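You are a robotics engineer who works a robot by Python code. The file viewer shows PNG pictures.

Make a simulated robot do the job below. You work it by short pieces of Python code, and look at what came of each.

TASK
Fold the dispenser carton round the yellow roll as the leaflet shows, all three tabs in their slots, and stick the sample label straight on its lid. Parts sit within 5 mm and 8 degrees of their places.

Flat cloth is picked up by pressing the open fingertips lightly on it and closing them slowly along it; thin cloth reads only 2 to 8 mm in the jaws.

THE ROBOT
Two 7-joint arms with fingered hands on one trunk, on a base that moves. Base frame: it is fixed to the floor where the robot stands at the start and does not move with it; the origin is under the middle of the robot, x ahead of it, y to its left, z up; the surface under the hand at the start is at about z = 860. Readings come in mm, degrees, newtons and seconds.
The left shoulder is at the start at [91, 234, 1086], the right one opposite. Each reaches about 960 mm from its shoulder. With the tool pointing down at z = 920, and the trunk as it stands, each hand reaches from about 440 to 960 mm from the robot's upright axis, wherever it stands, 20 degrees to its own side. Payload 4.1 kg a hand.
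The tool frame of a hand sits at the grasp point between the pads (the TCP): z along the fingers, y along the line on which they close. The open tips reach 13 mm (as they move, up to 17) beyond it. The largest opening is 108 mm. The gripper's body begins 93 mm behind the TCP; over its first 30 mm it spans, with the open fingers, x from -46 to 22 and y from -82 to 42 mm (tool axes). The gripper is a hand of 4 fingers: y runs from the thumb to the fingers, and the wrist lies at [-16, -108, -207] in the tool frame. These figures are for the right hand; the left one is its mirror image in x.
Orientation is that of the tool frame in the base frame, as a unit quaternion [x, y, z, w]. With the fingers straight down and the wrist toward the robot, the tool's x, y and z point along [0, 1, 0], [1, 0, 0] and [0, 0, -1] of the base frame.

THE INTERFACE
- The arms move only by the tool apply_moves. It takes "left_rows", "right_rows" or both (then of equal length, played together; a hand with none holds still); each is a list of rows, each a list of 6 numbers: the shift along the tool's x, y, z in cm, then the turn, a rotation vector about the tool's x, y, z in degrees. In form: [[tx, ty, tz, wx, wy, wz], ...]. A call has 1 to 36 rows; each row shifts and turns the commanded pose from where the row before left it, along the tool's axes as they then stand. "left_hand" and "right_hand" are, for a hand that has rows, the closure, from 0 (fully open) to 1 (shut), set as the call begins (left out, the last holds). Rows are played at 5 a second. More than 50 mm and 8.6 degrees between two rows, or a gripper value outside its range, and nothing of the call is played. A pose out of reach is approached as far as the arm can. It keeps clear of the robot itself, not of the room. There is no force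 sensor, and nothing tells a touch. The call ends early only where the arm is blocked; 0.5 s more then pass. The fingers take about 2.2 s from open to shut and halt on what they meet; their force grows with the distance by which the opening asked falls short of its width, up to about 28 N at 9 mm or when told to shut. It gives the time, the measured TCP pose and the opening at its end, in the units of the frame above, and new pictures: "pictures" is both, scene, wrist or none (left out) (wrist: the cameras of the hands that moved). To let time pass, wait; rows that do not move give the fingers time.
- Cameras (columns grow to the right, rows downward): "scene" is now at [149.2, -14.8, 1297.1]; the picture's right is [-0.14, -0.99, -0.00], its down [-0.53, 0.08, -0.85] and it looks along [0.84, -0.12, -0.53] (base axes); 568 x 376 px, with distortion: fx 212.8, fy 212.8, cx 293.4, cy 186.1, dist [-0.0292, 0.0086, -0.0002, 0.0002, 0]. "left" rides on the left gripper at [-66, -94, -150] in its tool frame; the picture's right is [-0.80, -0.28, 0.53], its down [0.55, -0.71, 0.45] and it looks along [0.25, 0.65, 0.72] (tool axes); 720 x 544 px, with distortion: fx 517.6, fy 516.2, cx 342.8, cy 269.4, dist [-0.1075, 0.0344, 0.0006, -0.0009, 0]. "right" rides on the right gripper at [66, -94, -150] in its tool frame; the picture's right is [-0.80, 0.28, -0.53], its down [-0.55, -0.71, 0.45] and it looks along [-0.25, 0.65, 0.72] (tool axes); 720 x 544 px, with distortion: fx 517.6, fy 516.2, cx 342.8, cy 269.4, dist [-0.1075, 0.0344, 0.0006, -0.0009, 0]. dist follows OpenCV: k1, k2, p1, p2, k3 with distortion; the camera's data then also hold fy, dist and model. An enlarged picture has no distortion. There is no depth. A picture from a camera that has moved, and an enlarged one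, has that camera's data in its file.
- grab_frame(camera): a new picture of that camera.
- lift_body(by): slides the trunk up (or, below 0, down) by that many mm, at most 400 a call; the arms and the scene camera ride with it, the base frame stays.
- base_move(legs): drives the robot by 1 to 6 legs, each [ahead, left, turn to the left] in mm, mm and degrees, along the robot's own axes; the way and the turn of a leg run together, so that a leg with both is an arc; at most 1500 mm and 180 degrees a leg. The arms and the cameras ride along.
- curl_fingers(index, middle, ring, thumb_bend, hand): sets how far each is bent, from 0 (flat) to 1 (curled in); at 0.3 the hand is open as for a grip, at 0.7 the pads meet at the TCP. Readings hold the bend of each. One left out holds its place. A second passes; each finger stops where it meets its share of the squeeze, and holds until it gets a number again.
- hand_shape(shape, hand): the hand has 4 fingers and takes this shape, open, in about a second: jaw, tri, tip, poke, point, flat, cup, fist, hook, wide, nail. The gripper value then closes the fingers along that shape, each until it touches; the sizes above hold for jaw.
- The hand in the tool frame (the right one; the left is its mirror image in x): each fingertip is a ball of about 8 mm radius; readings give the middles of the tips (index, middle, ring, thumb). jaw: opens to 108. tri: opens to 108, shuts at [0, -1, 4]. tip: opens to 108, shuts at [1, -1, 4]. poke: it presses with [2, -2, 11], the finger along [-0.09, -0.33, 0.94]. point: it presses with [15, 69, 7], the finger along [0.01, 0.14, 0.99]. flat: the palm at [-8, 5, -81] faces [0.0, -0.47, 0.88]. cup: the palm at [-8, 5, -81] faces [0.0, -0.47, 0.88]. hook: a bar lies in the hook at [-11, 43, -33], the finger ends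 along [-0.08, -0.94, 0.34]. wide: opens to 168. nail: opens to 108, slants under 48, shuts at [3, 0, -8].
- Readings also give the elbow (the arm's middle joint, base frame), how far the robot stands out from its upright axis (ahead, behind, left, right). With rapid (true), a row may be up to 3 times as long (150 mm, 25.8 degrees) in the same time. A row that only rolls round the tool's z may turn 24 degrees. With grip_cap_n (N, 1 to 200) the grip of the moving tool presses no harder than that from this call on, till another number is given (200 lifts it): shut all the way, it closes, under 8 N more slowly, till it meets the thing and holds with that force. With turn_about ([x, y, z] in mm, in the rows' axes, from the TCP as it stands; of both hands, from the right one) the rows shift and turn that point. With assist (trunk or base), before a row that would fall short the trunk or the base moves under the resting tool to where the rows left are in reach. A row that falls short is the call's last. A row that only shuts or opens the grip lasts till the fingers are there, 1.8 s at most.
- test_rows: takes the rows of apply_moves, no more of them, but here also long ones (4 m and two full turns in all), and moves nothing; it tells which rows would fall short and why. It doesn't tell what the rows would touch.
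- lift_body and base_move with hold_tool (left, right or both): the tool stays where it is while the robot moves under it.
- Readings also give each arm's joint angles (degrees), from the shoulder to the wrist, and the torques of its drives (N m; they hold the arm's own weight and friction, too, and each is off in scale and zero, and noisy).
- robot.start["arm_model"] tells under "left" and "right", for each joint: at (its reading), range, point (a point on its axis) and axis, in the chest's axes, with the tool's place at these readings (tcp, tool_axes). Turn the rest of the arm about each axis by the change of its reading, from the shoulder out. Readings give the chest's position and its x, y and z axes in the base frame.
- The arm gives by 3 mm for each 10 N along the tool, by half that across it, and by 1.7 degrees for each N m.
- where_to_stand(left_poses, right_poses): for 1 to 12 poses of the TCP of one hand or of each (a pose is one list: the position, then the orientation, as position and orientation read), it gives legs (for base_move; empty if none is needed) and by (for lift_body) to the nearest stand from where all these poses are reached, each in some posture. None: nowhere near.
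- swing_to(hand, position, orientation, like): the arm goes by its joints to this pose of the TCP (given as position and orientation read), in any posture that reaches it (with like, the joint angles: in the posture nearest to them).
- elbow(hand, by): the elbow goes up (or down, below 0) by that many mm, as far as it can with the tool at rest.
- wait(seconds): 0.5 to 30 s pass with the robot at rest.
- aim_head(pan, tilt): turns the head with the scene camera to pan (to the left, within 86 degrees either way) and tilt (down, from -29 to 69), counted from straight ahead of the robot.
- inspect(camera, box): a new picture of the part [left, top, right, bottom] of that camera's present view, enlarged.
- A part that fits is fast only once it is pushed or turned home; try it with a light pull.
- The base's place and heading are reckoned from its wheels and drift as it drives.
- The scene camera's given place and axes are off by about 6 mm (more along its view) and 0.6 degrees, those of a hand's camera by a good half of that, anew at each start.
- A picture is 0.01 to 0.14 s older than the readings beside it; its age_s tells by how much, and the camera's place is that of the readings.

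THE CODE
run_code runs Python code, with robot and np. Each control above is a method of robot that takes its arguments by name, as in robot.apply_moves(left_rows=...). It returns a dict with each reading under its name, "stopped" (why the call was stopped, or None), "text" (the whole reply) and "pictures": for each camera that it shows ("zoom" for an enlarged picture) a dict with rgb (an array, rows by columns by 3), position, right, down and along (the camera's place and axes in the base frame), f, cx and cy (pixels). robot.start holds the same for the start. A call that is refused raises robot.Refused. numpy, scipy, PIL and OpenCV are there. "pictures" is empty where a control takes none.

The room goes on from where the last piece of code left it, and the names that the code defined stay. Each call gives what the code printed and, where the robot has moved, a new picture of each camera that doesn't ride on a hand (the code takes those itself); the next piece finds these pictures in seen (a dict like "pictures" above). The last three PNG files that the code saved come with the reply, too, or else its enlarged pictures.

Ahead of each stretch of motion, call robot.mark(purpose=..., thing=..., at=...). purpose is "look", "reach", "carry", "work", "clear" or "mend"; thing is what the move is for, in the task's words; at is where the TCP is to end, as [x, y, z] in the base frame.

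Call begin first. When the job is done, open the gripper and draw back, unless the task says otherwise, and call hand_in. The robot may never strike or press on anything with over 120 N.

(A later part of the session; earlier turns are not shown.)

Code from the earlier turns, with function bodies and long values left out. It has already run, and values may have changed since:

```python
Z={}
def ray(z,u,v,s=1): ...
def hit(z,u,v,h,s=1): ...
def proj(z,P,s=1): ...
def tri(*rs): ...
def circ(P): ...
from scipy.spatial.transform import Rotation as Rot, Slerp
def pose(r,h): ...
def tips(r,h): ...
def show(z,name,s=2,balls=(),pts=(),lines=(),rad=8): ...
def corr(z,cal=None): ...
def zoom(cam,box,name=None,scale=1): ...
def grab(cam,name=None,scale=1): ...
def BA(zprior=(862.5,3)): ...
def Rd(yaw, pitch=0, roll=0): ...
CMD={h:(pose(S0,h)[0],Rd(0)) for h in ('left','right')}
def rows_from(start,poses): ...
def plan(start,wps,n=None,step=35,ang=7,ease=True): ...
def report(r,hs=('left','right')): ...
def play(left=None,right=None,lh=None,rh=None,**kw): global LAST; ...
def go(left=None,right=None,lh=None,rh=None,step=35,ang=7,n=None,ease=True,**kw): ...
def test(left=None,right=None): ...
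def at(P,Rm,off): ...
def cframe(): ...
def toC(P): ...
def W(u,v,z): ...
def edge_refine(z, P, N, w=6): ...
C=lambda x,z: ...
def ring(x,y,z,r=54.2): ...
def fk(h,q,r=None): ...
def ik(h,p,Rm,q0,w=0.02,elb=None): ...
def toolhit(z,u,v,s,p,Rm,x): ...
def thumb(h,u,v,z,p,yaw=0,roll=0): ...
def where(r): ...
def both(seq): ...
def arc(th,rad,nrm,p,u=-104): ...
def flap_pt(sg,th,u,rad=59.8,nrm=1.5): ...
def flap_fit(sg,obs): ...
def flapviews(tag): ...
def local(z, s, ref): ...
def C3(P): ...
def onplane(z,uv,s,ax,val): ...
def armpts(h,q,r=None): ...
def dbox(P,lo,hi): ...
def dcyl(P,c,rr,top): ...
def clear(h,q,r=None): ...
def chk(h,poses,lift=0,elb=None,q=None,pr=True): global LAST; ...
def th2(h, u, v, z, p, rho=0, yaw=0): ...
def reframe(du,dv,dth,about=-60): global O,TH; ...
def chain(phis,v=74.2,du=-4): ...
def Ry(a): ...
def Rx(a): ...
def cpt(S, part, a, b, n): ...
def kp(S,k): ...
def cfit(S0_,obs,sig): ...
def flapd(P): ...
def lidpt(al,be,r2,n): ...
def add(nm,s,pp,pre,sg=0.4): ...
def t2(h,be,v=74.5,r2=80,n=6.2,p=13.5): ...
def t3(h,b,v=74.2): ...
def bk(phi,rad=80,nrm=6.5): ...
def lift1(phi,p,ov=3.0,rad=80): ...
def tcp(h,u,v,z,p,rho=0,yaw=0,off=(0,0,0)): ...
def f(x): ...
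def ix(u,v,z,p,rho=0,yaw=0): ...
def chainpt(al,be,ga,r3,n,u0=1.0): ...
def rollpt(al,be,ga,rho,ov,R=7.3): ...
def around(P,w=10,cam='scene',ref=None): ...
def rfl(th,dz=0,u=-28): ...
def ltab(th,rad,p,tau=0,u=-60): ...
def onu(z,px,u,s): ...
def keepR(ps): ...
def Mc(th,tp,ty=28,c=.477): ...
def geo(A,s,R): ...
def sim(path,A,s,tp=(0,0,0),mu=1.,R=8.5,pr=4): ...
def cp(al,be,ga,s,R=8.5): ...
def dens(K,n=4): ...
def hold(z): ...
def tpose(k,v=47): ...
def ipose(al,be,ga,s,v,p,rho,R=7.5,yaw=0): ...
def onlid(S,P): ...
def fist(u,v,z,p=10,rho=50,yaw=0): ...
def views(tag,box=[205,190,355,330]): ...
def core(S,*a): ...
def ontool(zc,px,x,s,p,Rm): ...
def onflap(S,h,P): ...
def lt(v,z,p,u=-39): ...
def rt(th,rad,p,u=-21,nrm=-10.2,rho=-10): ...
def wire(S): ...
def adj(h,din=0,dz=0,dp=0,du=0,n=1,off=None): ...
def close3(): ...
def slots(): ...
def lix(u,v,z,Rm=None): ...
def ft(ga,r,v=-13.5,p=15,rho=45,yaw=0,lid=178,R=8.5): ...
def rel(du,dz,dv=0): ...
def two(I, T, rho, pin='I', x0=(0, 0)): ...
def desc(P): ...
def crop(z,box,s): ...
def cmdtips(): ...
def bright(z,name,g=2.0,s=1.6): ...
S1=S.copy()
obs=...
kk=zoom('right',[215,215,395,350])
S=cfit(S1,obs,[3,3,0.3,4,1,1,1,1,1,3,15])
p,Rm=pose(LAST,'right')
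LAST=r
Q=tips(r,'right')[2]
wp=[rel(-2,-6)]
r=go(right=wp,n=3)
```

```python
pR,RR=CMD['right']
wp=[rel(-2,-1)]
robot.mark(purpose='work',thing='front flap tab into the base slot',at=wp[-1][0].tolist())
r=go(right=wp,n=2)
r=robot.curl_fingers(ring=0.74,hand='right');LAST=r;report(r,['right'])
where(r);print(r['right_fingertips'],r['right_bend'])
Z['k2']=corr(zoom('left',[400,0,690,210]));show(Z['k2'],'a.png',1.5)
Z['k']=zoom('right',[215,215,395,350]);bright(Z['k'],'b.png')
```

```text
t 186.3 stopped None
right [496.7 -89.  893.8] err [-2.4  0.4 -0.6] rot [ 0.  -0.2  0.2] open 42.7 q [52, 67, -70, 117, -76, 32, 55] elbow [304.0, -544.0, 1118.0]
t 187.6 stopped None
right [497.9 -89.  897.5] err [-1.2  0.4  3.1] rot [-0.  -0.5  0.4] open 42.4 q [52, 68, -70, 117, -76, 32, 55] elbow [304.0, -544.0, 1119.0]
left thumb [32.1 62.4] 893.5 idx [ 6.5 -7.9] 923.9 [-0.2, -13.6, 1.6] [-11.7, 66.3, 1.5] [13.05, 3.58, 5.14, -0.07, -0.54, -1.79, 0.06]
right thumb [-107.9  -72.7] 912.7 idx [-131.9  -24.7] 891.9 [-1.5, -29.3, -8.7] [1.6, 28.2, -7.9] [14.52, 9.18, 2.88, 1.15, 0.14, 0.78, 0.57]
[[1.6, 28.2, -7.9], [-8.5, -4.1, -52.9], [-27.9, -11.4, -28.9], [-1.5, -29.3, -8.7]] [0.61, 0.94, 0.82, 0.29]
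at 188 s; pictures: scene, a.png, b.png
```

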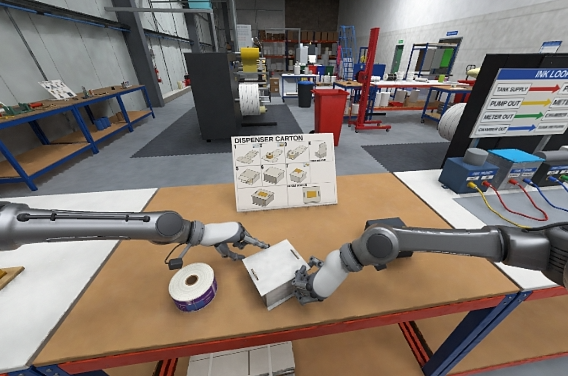

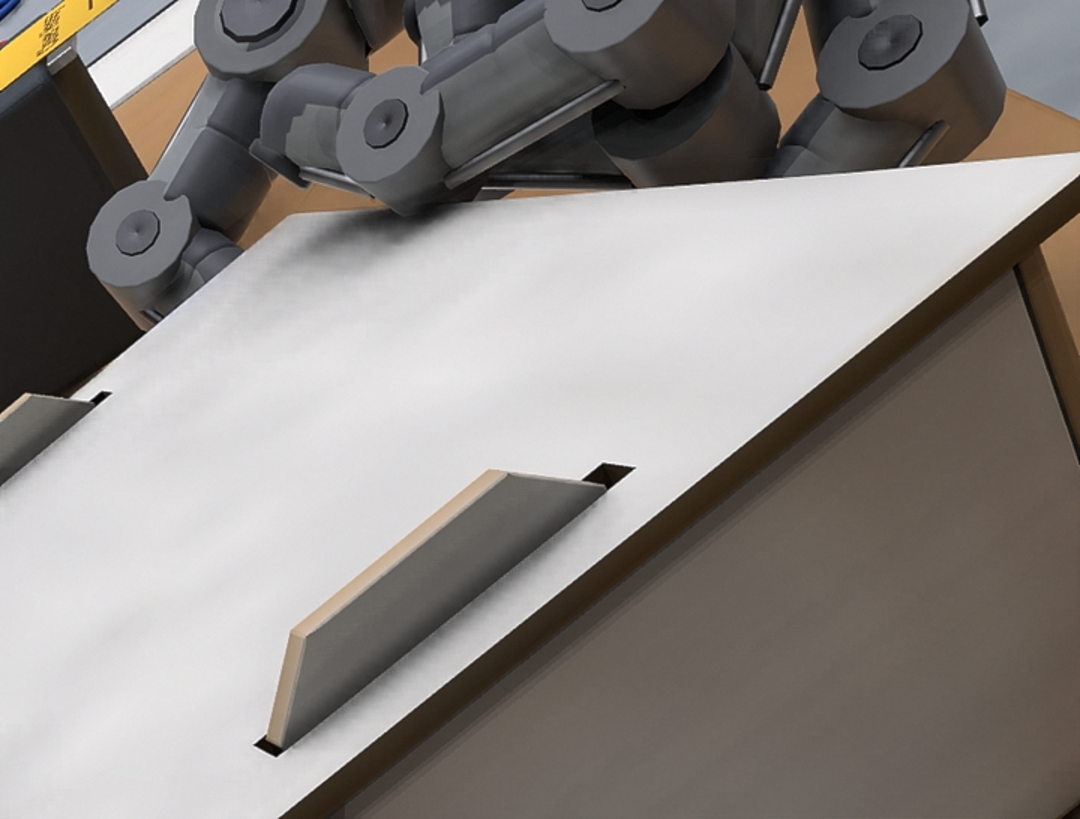

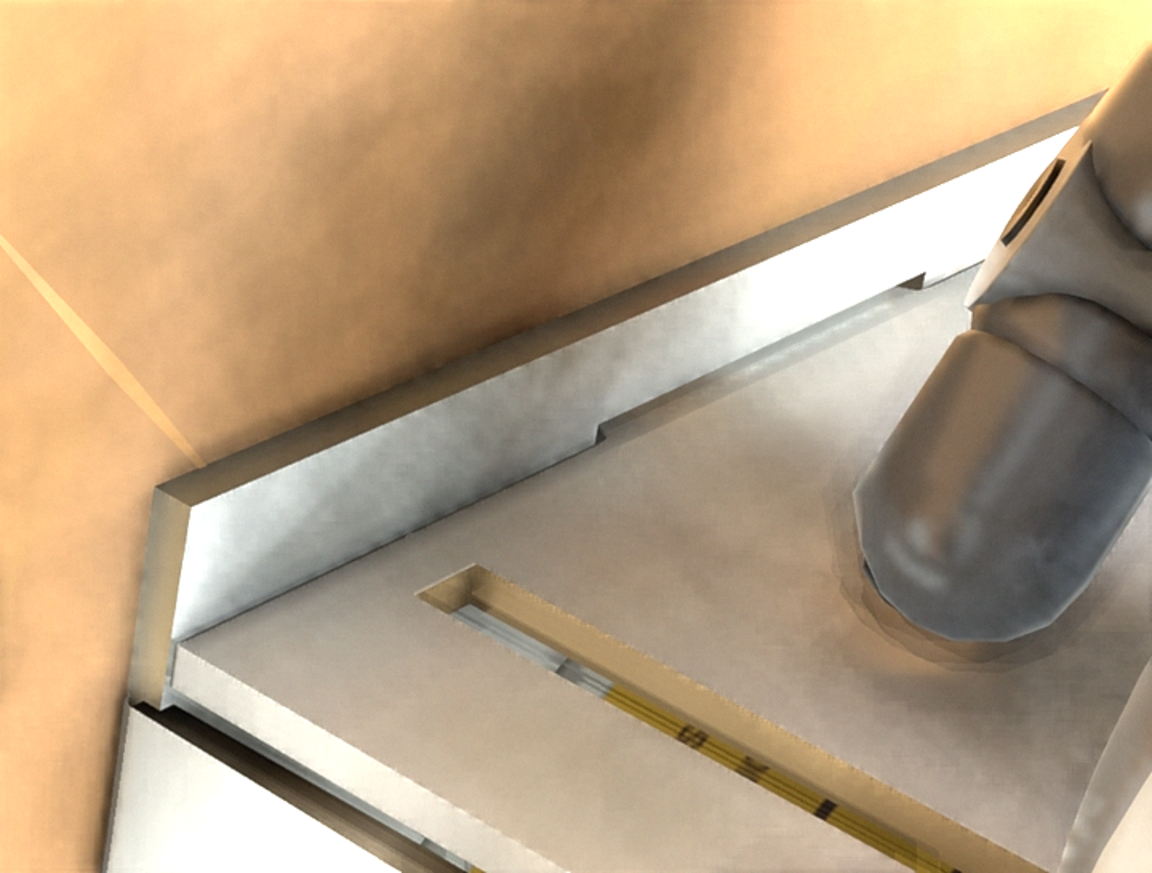

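```python
pR,RR=CMD['right']
wp=[rel(-4,0,-4),rel(-10,2,-13),rel(-22,14,-24),rel(-34,34,-36)]
robot.mark(purpose='clear',thing='dispenser carton',at=wp[-1][0].tolist())
r=go(right=wp,step=9)
where(r);print(r['right_fingertips'],r['right_bend'])
views('N',[200,200,350,350])
```

```text
t 190.4 stopped None
right [ 482.6 -136.3  927.9] err [-0.1 -0.2 -0.5] rot [-0.   0.1  0.1] open 42.3 q [48, 76, -65, 121, -68, 34, 48] elbow [262.0, -578.0, 1146.0]
left thumb [32.5 62.3] 893.2 idx [ 6.9 -8. ] 923.6 [-0.2, -13.6, 1.6] [-11.7, 66.3, 1.5] [13.13, 4.98, 7.45, 1.04, -0.49, -1.76, -0.01]
right thumb [-141.  -109.6] 943.3 idx [-165.2  -61.7] 922.3 [-1.5, -29.3, -8.7] [1.6, 28.2, -7.9] [16.25, 12.46, 7.62, 2.0, 1.23, -0.32, 0.45]
[[1.6, 28.2, -7.9], [-8.5, -4.1, -52.9], [-27.2, -2.7, -7.2], [-1.5, -29.3, -8.7]] [0.61, 0.94, 0.74, 0.3]
at 190 s; pictures: scene, a.png, b.png, c.png
```

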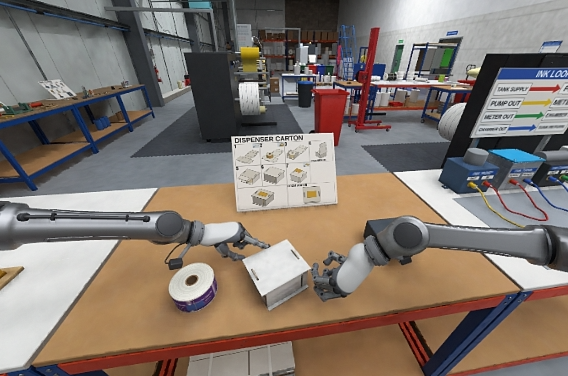

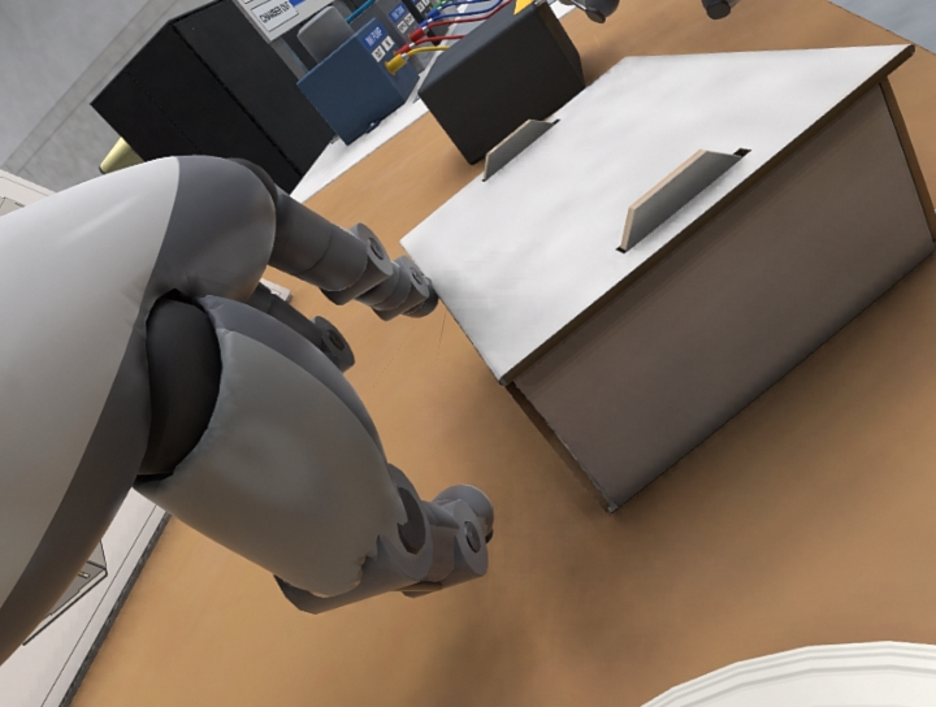

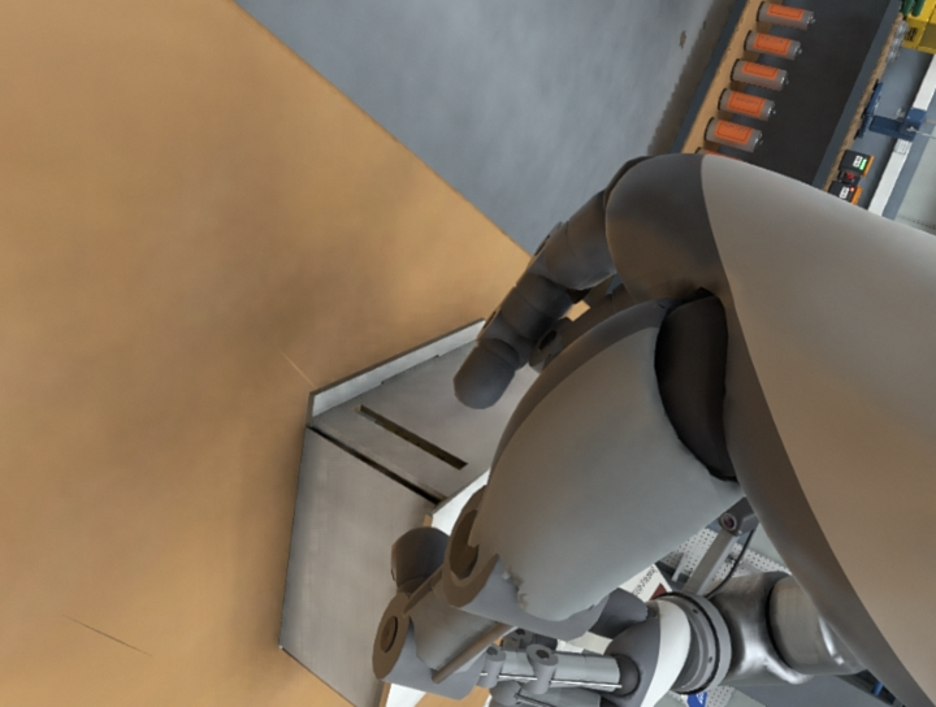

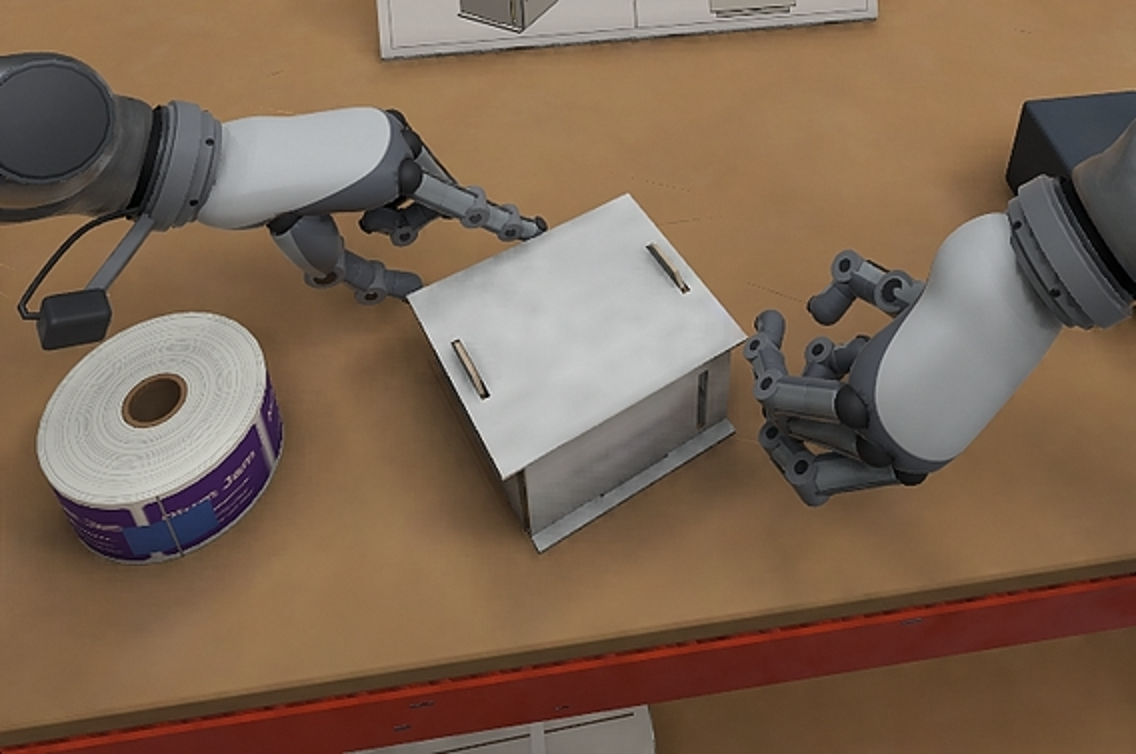

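```python
Z['k']=zoom('right',[225,235,385,395]);bright(Z['k'],'a.png',1.8,1.4)
Z['lab']=zoom('left',[310,0,460,100],'b.png',1.6)
Z['lf']=zoom('scene',[230,128,342,212],'c.png',2)
```

```text
at 190 s; pictures: a.png, b.png, c.png
```

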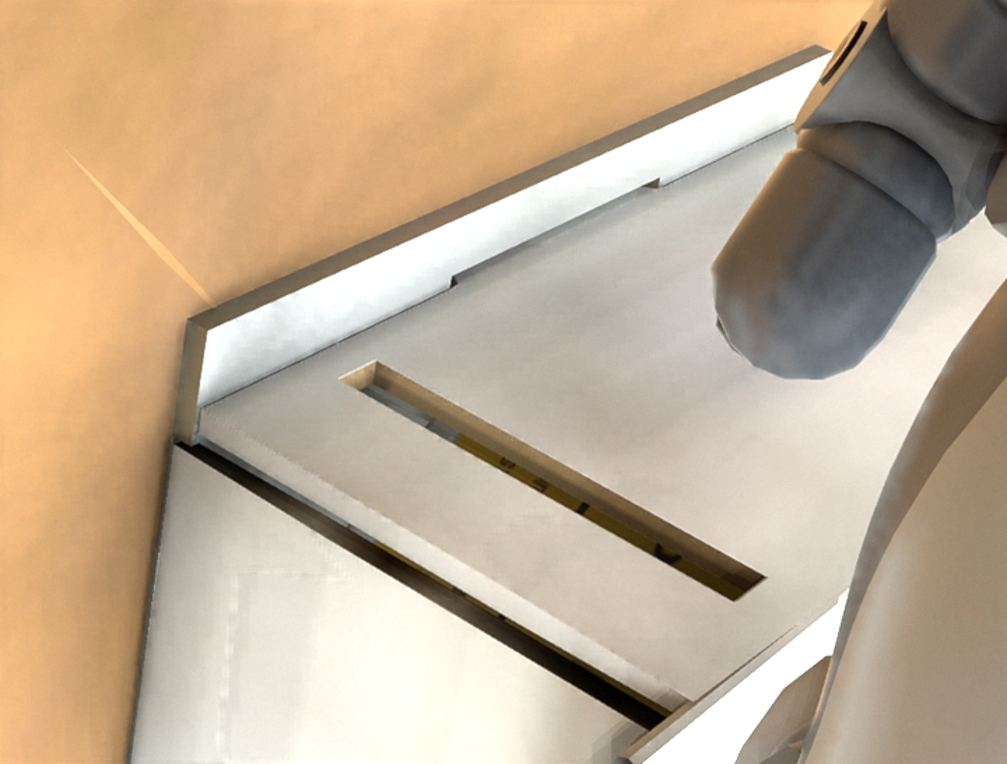

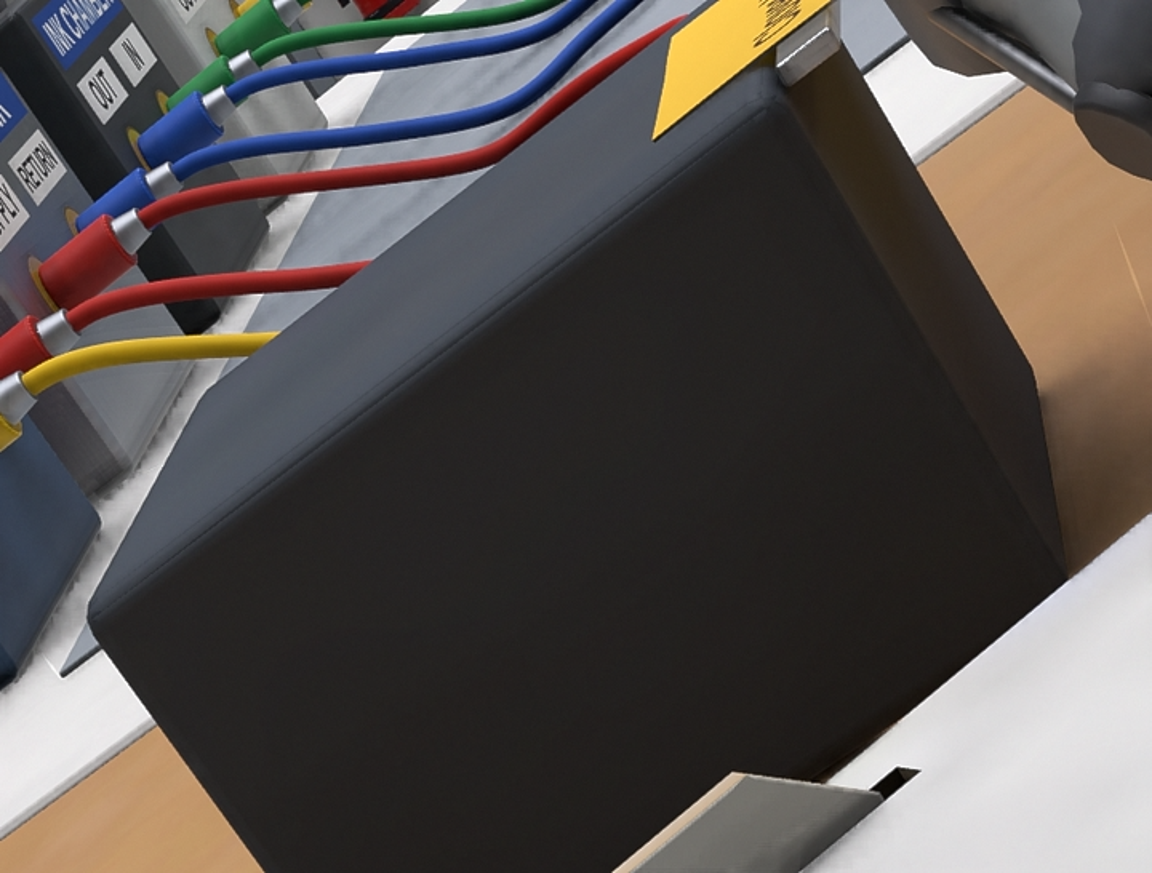

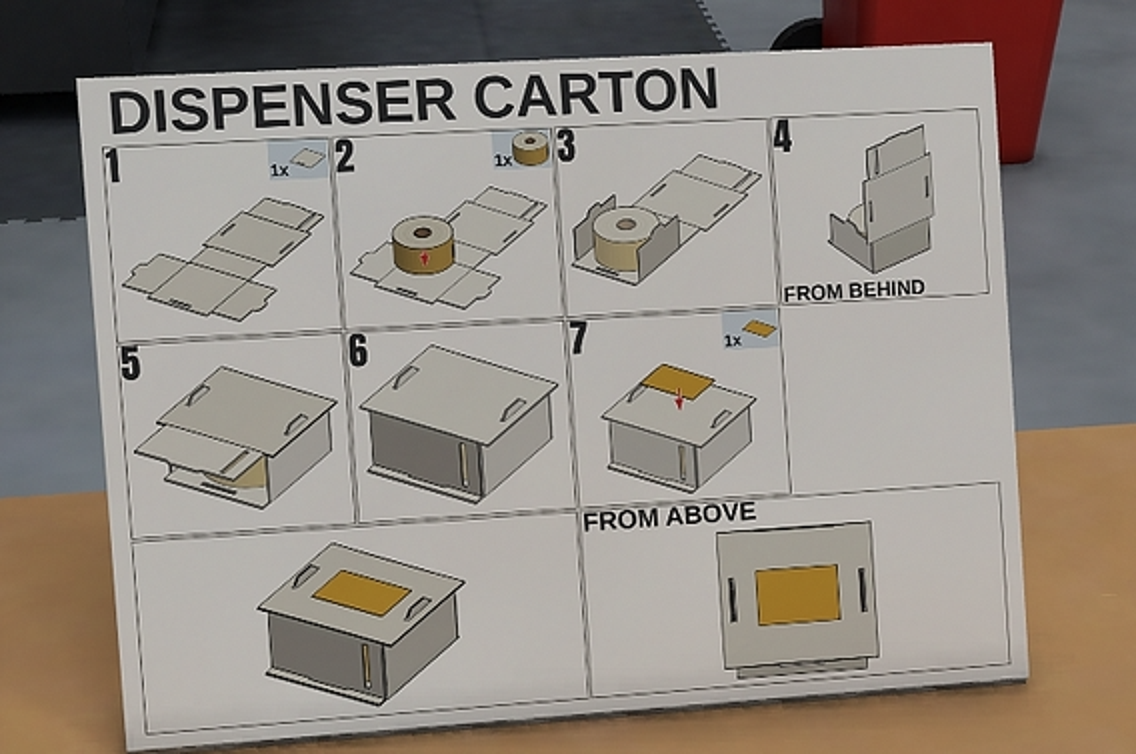

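```python
pL,RL=CMD['left']
def lrel(du,dv,dz): return (pL+W(du,dv,dz)-W(0,0,0),RL)
wl=[lrel(5,0,10),lrel(12,8,28),lrel(12,60,75)]
hovL=(np.array([508,-397,990.]),Rd(90,0))
mid=(np.array([484,-215,985.]),Slerp([0,1],Rot.from_matrix(np.array([CMD['right'][1],hovL[1]])))(0.45).as_matrix())
wr=[mid,hovL]
pr=plan(CMD['right'],wr,step=32,ang=6.5);print(len(pr))
chk('right',pr[::2]+[pr[-1]]);chk('left',wl)
test(right=pr);test(left=plan(CMD['left'],wl,n=len(pr)))
```

```text
15
right [ 483. -141.  936.] [ 50.  77. -65. 121. -66.  36.  51.] 0.0 elb 1154 [(86, 'cam', 'label'), (91, 'housing', 'label')]
right [ 483. -158.  956.] [ 53.  80. -66. 121. -64.  38.  60.] 0.0 elb 1178 [(107, 'cam', 'label'), (113, 'housing', 'label')]
right [ 483. -184.  976.] [ 56.  83. -66. 120. -59.  42.  69.] 0.0 elb 1201 [(133, 'cam', 'label'), (137, 'housing', 'label')]
right [ 484. -217.  985.] [ 58.  87. -66. 118. -55.  46.  76.] 0.0 elb 1219 [(153, 'housing', 'label'), (154, 'cam', 'label')]
right [ 487. -259.  988.] [ 58.  89. -68. 113. -51.  51.  82.] 0.0 elb 1230 [(154, 'hand', 'label'), (159, 'housing', 'label')]
right [ 494. -308.  989.] [ 59.  91. -69. 106. -47.  58.  86.] 0.0 elb 1238 [(158, 'hand', 'label'), (166, 'housing', 'label')]
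right [ 502. -357.  990.] [ 59.  92. -71.  99. -44.  65.  88.] 0.0 elb 1240 [(152, 'hand', 'disp'), (153, 'hand', 'label')]
right [ 508. -397.  990.] [ 60.  91. -72.  91. -42.  70.  91.] 0.0 elb 1240 [(145, 'hand', 'label'), (146, 'hand', 'disp')]
right [ 508. -397.  990.] [ 60.  91. -72.  91. -42.  70.  91.] 0.0 elb 1240 [(145, 'hand', 'label'), (146, 'hand', 'disp')]
left [593.  59. 904.] [ 84.  59. -97. 112. 128. -12. -43.] 0.0 elb 1234 [(67, 'hand', 'purple'), (74, 'cam', 'purple')]
left [596.  70. 922.] [ 85.  62. -94. 112. 129. -14. -44.] 0.0 elb 1239 [(85, 'hand', 'purple'), (92, 'cam', 'purple')]
left [575. 117. 969.] [ 85.  71. -90. 117. 133. -21. -46.] 0.0 elb 1261 [(132, 'hand', 'purple'), (139, 'cam', 'purple')]
every row is in reach
right fingertips at the last pose, as now bent (base frame): [[507.0, -368.0, 998.0], [517.0, -400.0, 1043.0], [536.0, -398.0, 997.0], [509.0, -425.0, 998.0]]
every row is in reach
left fingertips at the last pose, as now bent (base frame): [[579.0, 54.0, 990.0], [581.0, 142.0, 1015.0], [596.0, 152.0, 1022.0], [573.0, 131.0, 962.0]]
at 190 s; pictures: scene
```

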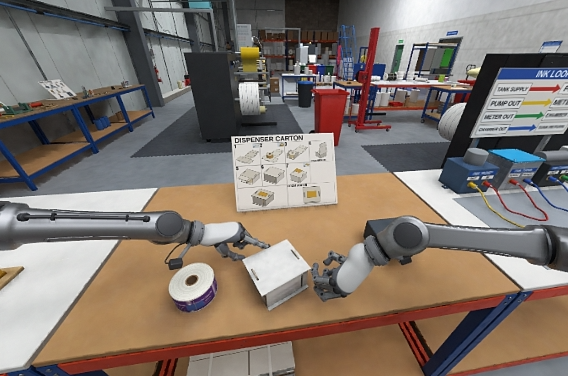

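```python
hovL=(np.array([510,-397,978.]),Rd(90,0))
pr=plan(CMD['right'],[mid,hovL],step=32,ang=6.5)
pl=plan(CMD['left'],wl,n=len(pr))
robot.mark(purpose='reach',thing='sample label',at=hovL[0].tolist())
r=play(left=pl,right=pr)
r=robot.hand_shape(shape='tip',hand='right');LAST=r
print(r['right_fingertips'],r['right_opening'])
views('P',[340,190,460,290])
```

```text
t 194.6 stopped None
left [576.6 118.1 968.6] err [ 1.9  1.  -0.9] rot [-0.1 -0.2  0.1] open 58.6 q [84, 72, -89, 118, 132, -21, -46] elbow [337.0, 524.0, 1263.0]
right [ 510.  -397.7  977.1] err [ 0.  -0.7 -0.9] rot [-0.  -0.1  0.1] open 42.3 q [58, 92, -71, 92, -43, 69, 90] elbow [206.0, -600.0, 1235.0]
[[0.7, 59.0, 4.4], [-8.9, -3.9, -50.8], [-27.1, -9.5, -57.2], [-7.2, -59.7, 1.2]] 101.1
at 196 s; pictures: scene, a.png, b.png, c.png
```

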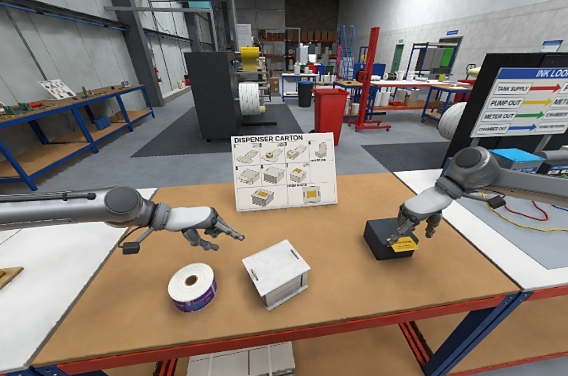

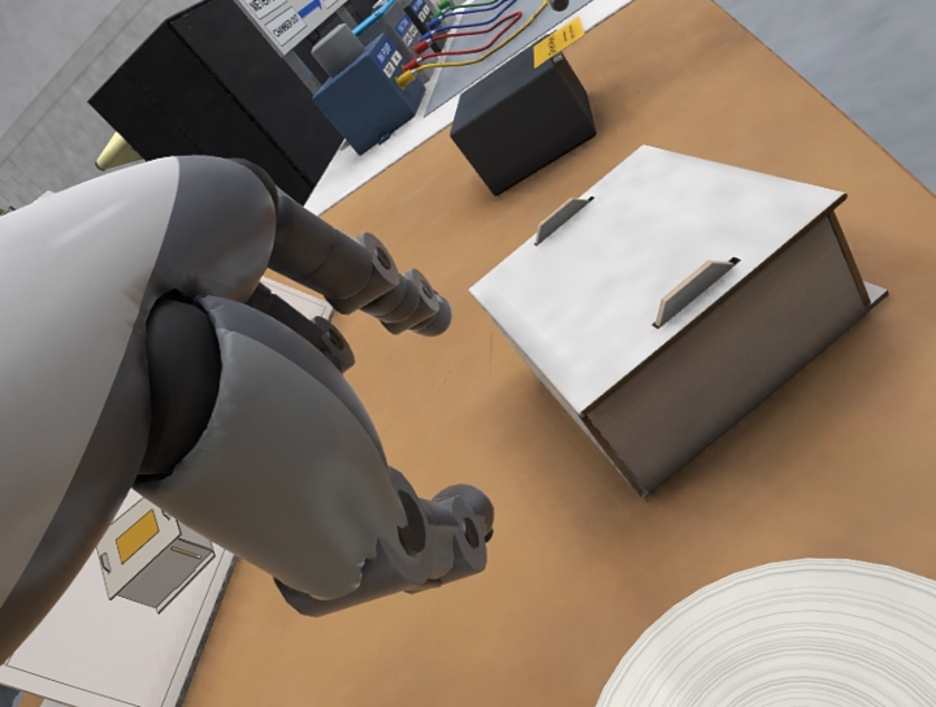

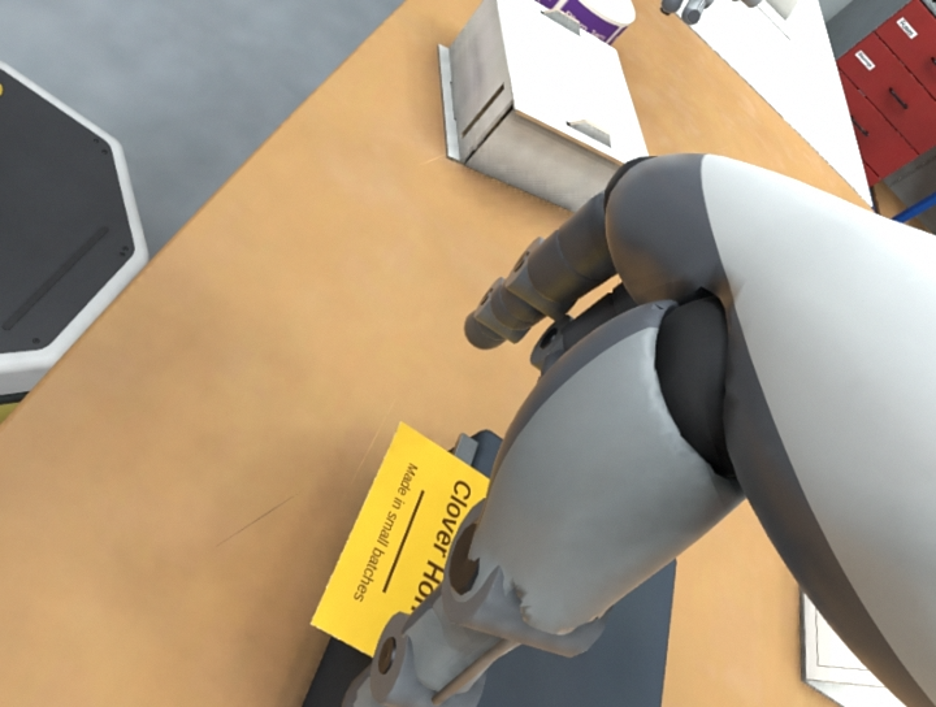

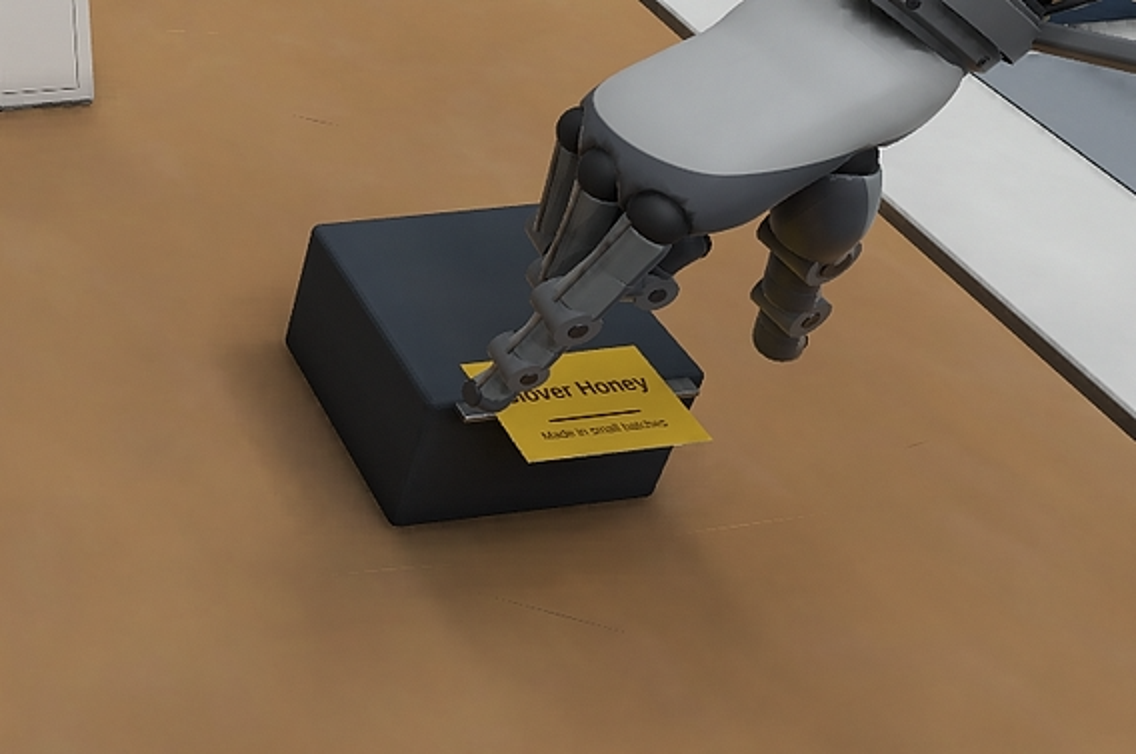

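```python
Z['l1']=zoom('left',[395,0,465,60],'a.png',1.5)
Z['l2']=zoom('right',[225,305,405,515],'b.png',1.6)
Z['l3']=zoom('scene',[380,228,428,262],'c.png',2)
```

```text
at 196 s; pictures: a.png, b.png, c.png
```

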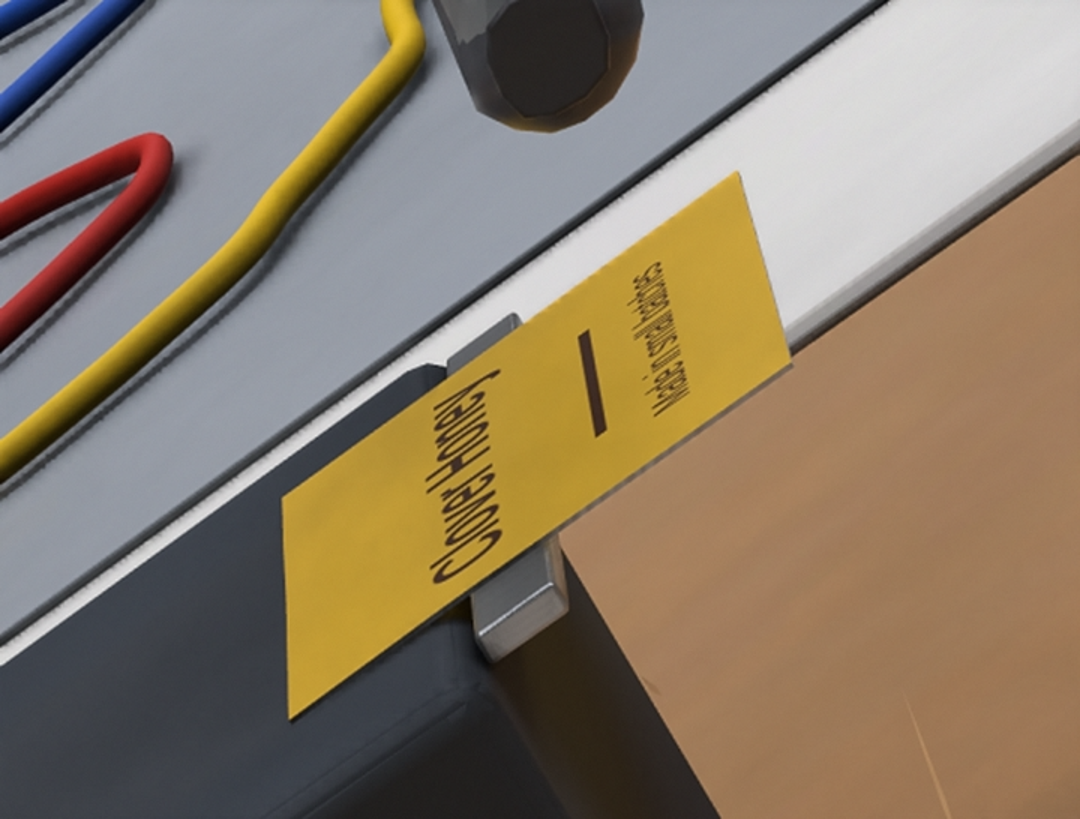

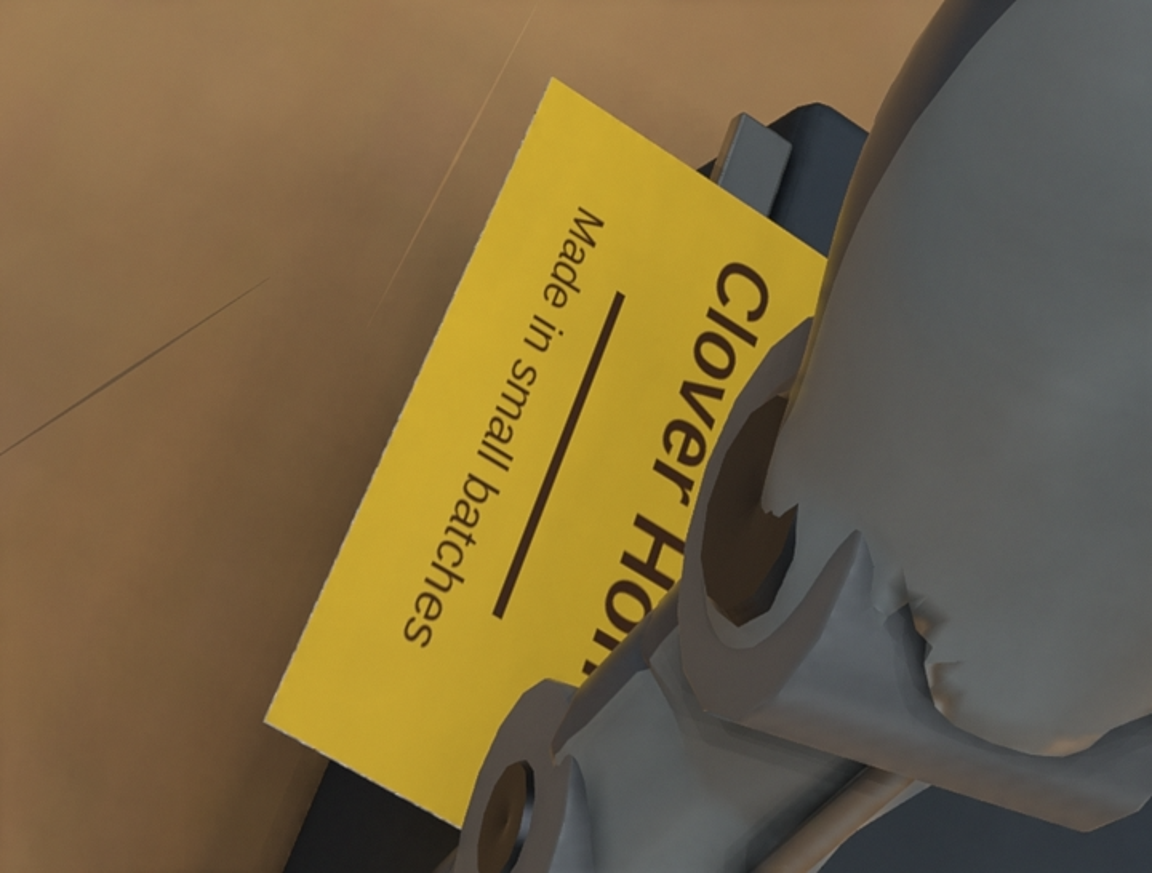

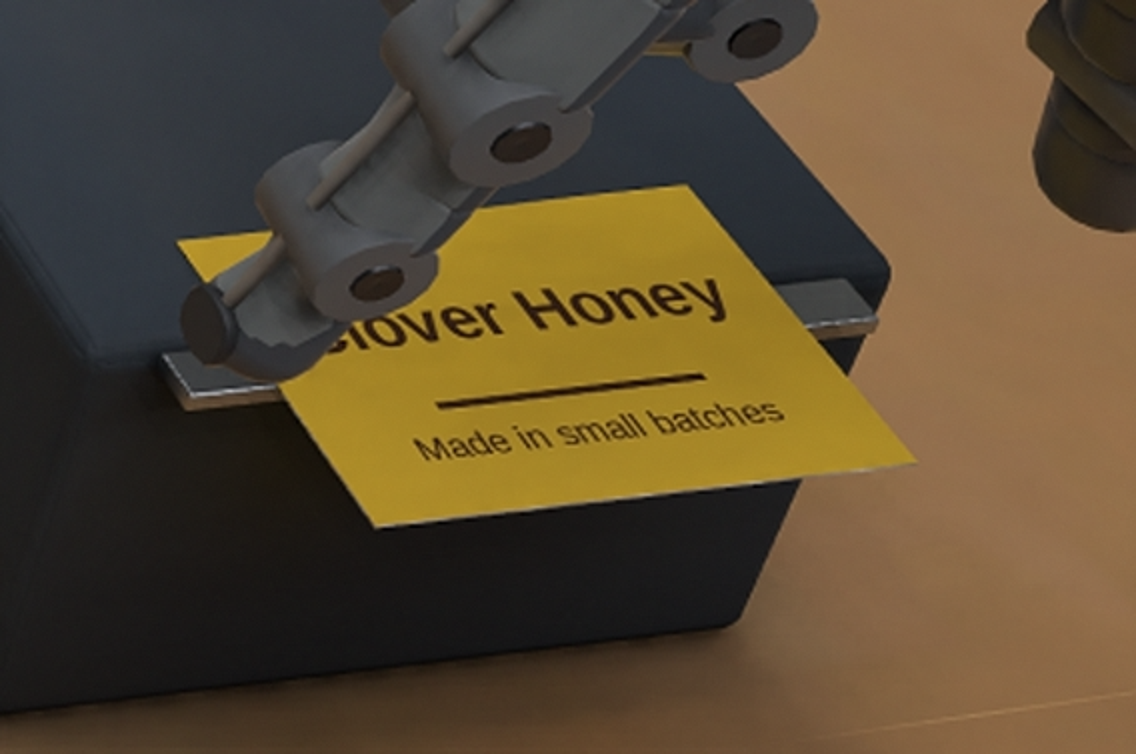

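```python
z1,z2,z3=corr(Z['l1']),corr(Z['l2']),corr(Z['l3'])
C={'FL':[(z1,(792,365),1.5),(z2,(553,77),1.6),(z3,(375,528),2)],'FR':[(z1,(738,171),1.5),(z2,(264,721),1.6),(z3,(917,462),2)],
'RL':[(z1,(290,719),1.5),(z3,(176,240),2)],'RR':[(z1,(282,497),1.5),(z3,(687,184),2)],
'bL':[(z1,(601,435),1.5),(z2,(619,294),1.6),(z3,(437,406),2)],'bR':[(z1,(583,333),1.5),(z2,(498,617),1.6),(z3,(705,376),2)],
'barFL':[(z1,(553,585),1.5),(z2,(743,113),1.6),(z3,(186,394),2)]}
LC={}
for k,o in C.items():
    P,e=tri(*[ray(z,*p,s) for z,p,s in o]);LC[k]=P;print(k,P,e,[np.round(hit(z,*p,937.5,s),1) for z,p,s in o] if 0 else '')
def onz(z,p,s,h): o,d=ray(z,*p,s);return o+d*(h-o[2])/d[2]
for k,o in C.items(): print(k,[np.round(onz(z,p,s,937.5)[:2],1) for z,p,s in o])
T=tips(LAST,'right');print(T)
show(z1,'a.png',1.2,balls=[T[0]],rad=7.5);show(z3,'b.png',1.6,balls=[T[0],T[3]],rad=8);show(corr(Z['RP']),'c.png',1.3,balls=[T[0],T[3]],rad=8)
```

```text
FL [ 507.3 -359.8  935.7] [0.8, 0.7, 0.6] 
FR [ 506.4 -435.8  935.7] [1.0, 0.5, 0.9] 
RL [ 557.3 -361.2  935.3] [0.7, 0.7] 
RR [ 556.5 -437.5  935.3] [0.8, 0.8] 
bL [ 524.4 -379.1  935.8] [0.8, 0.4, 0.7] 
bR [ 524.  -417.2  935.9] [1.0, 0.7, 0.8] 
barFL [ 531.8 -348.2  934.8] [0.9, 0.3, 0.7] 
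FL [array([ 506.5, -348.9]), array([ 507.2, -360.4]), array([ 506.1, -359.1])]
FR [array([ 505.4, -422.8]), array([ 506.1, -435.9]), array([ 505.7, -435.2])]
RL [array([ 555.3, -349.3]), array([ 556.3, -359.9])]
RR [array([ 554.5, -424.5]), array([ 555.6, -436.1])]
bL [array([ 523.3, -368.5]), array([ 524. , -379.7]), array([ 523.7, -378.6])]
bR [array([ 522.8, -405.6]), array([ 523.9, -417.3]), array([ 523.2, -416.9])]
barFL [array([ 530.1, -334.4]), array([ 530.9, -349.9]), array([ 530.5, -346.8])]
[[ 508.4 -337.5  973.7]
 [ 517.8 -400.4 1028.9]
 [ 536.  -406.1 1035.4]
 [ 516.1 -456.2  976.9]]
at 196 s; pictures: a.png, b.png, c.png
```

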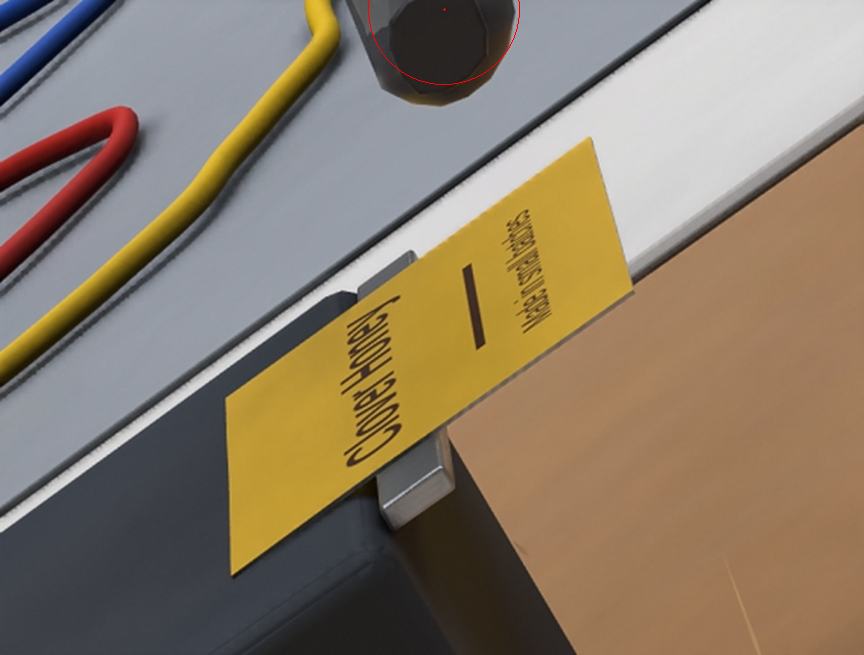

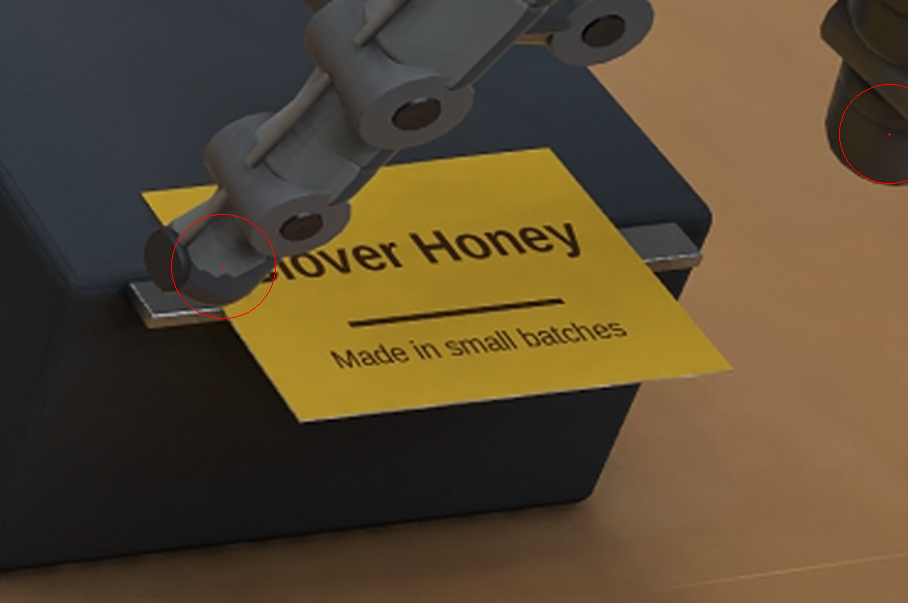

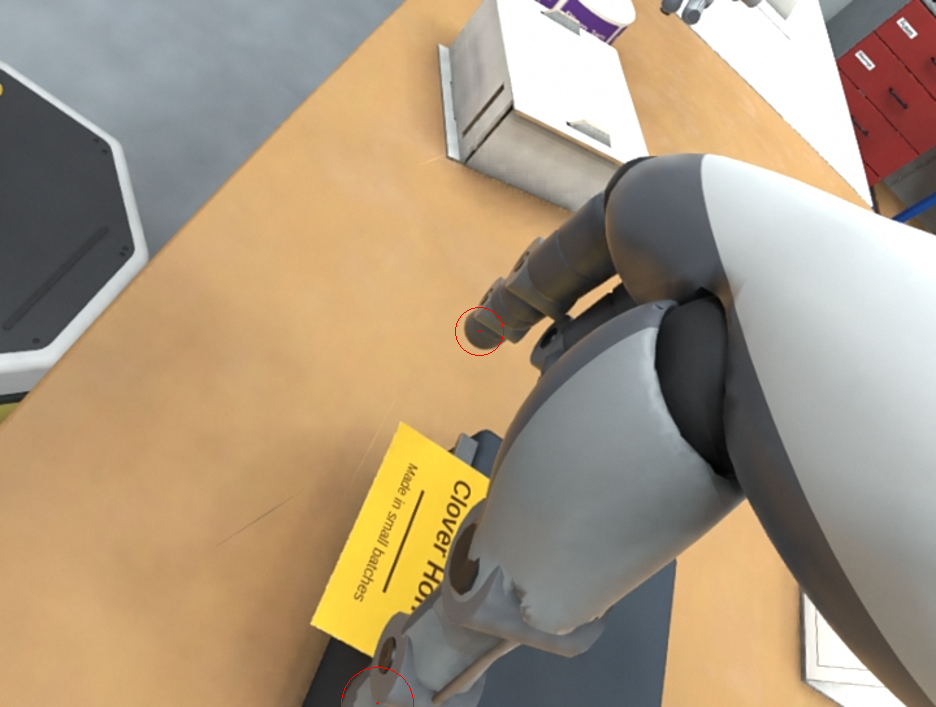

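```python
I0=np.array([0.7,52,5.5]);T0=np.array([-5.5,-52,3.]);M0=(I0+T0)/2
Rg=Rd(86,1.4);print(Rg@(I0-T0))
g=at([518.7,-397.8,936.8],Rg,M0)
pre=(g[0]+[-1,0,16],Rg)
robot.mark(purpose='reach',thing='sample label',at=g[0].tolist())
r=go(right=[pre,g],n=7,rh=0.17)
print(r['right_fingertips'],r['right_opening']);T=tips(r,'right');print(T[[0,3]])
Z['l1']=zoom('left',[395,0,465,60],'a.png',1.5)
Z['l2']=zoom('right',[190,230,480,544],'b.png',1.6)
Z['l3']=zoom('scene',[380,228,428,262],'c.png',2)
```

```text
[  1.1 104.2   0. ]
t 197.3 stopped None
right [ 516.  -396.9  941.2] err [-0.3  0.8  0.2] rot [0.  0.  0.1] open 91.7 q [56, 90, -74, 92, -41, 63, 89] elbow [212.0, -598.0, 1223.0]
[[-0.2, 52.0, 5.0], [-8.9, -3.9, -50.8], [-26.9, -7.6, -60.1], [-6.0, -53.2, 3.9]] 91.7
[[ 519.9 -344.9  937.4]
 [ 518.2 -450.3  936. ]]
at 197 s; pictures: scene, a.png, b.png, c.png
```

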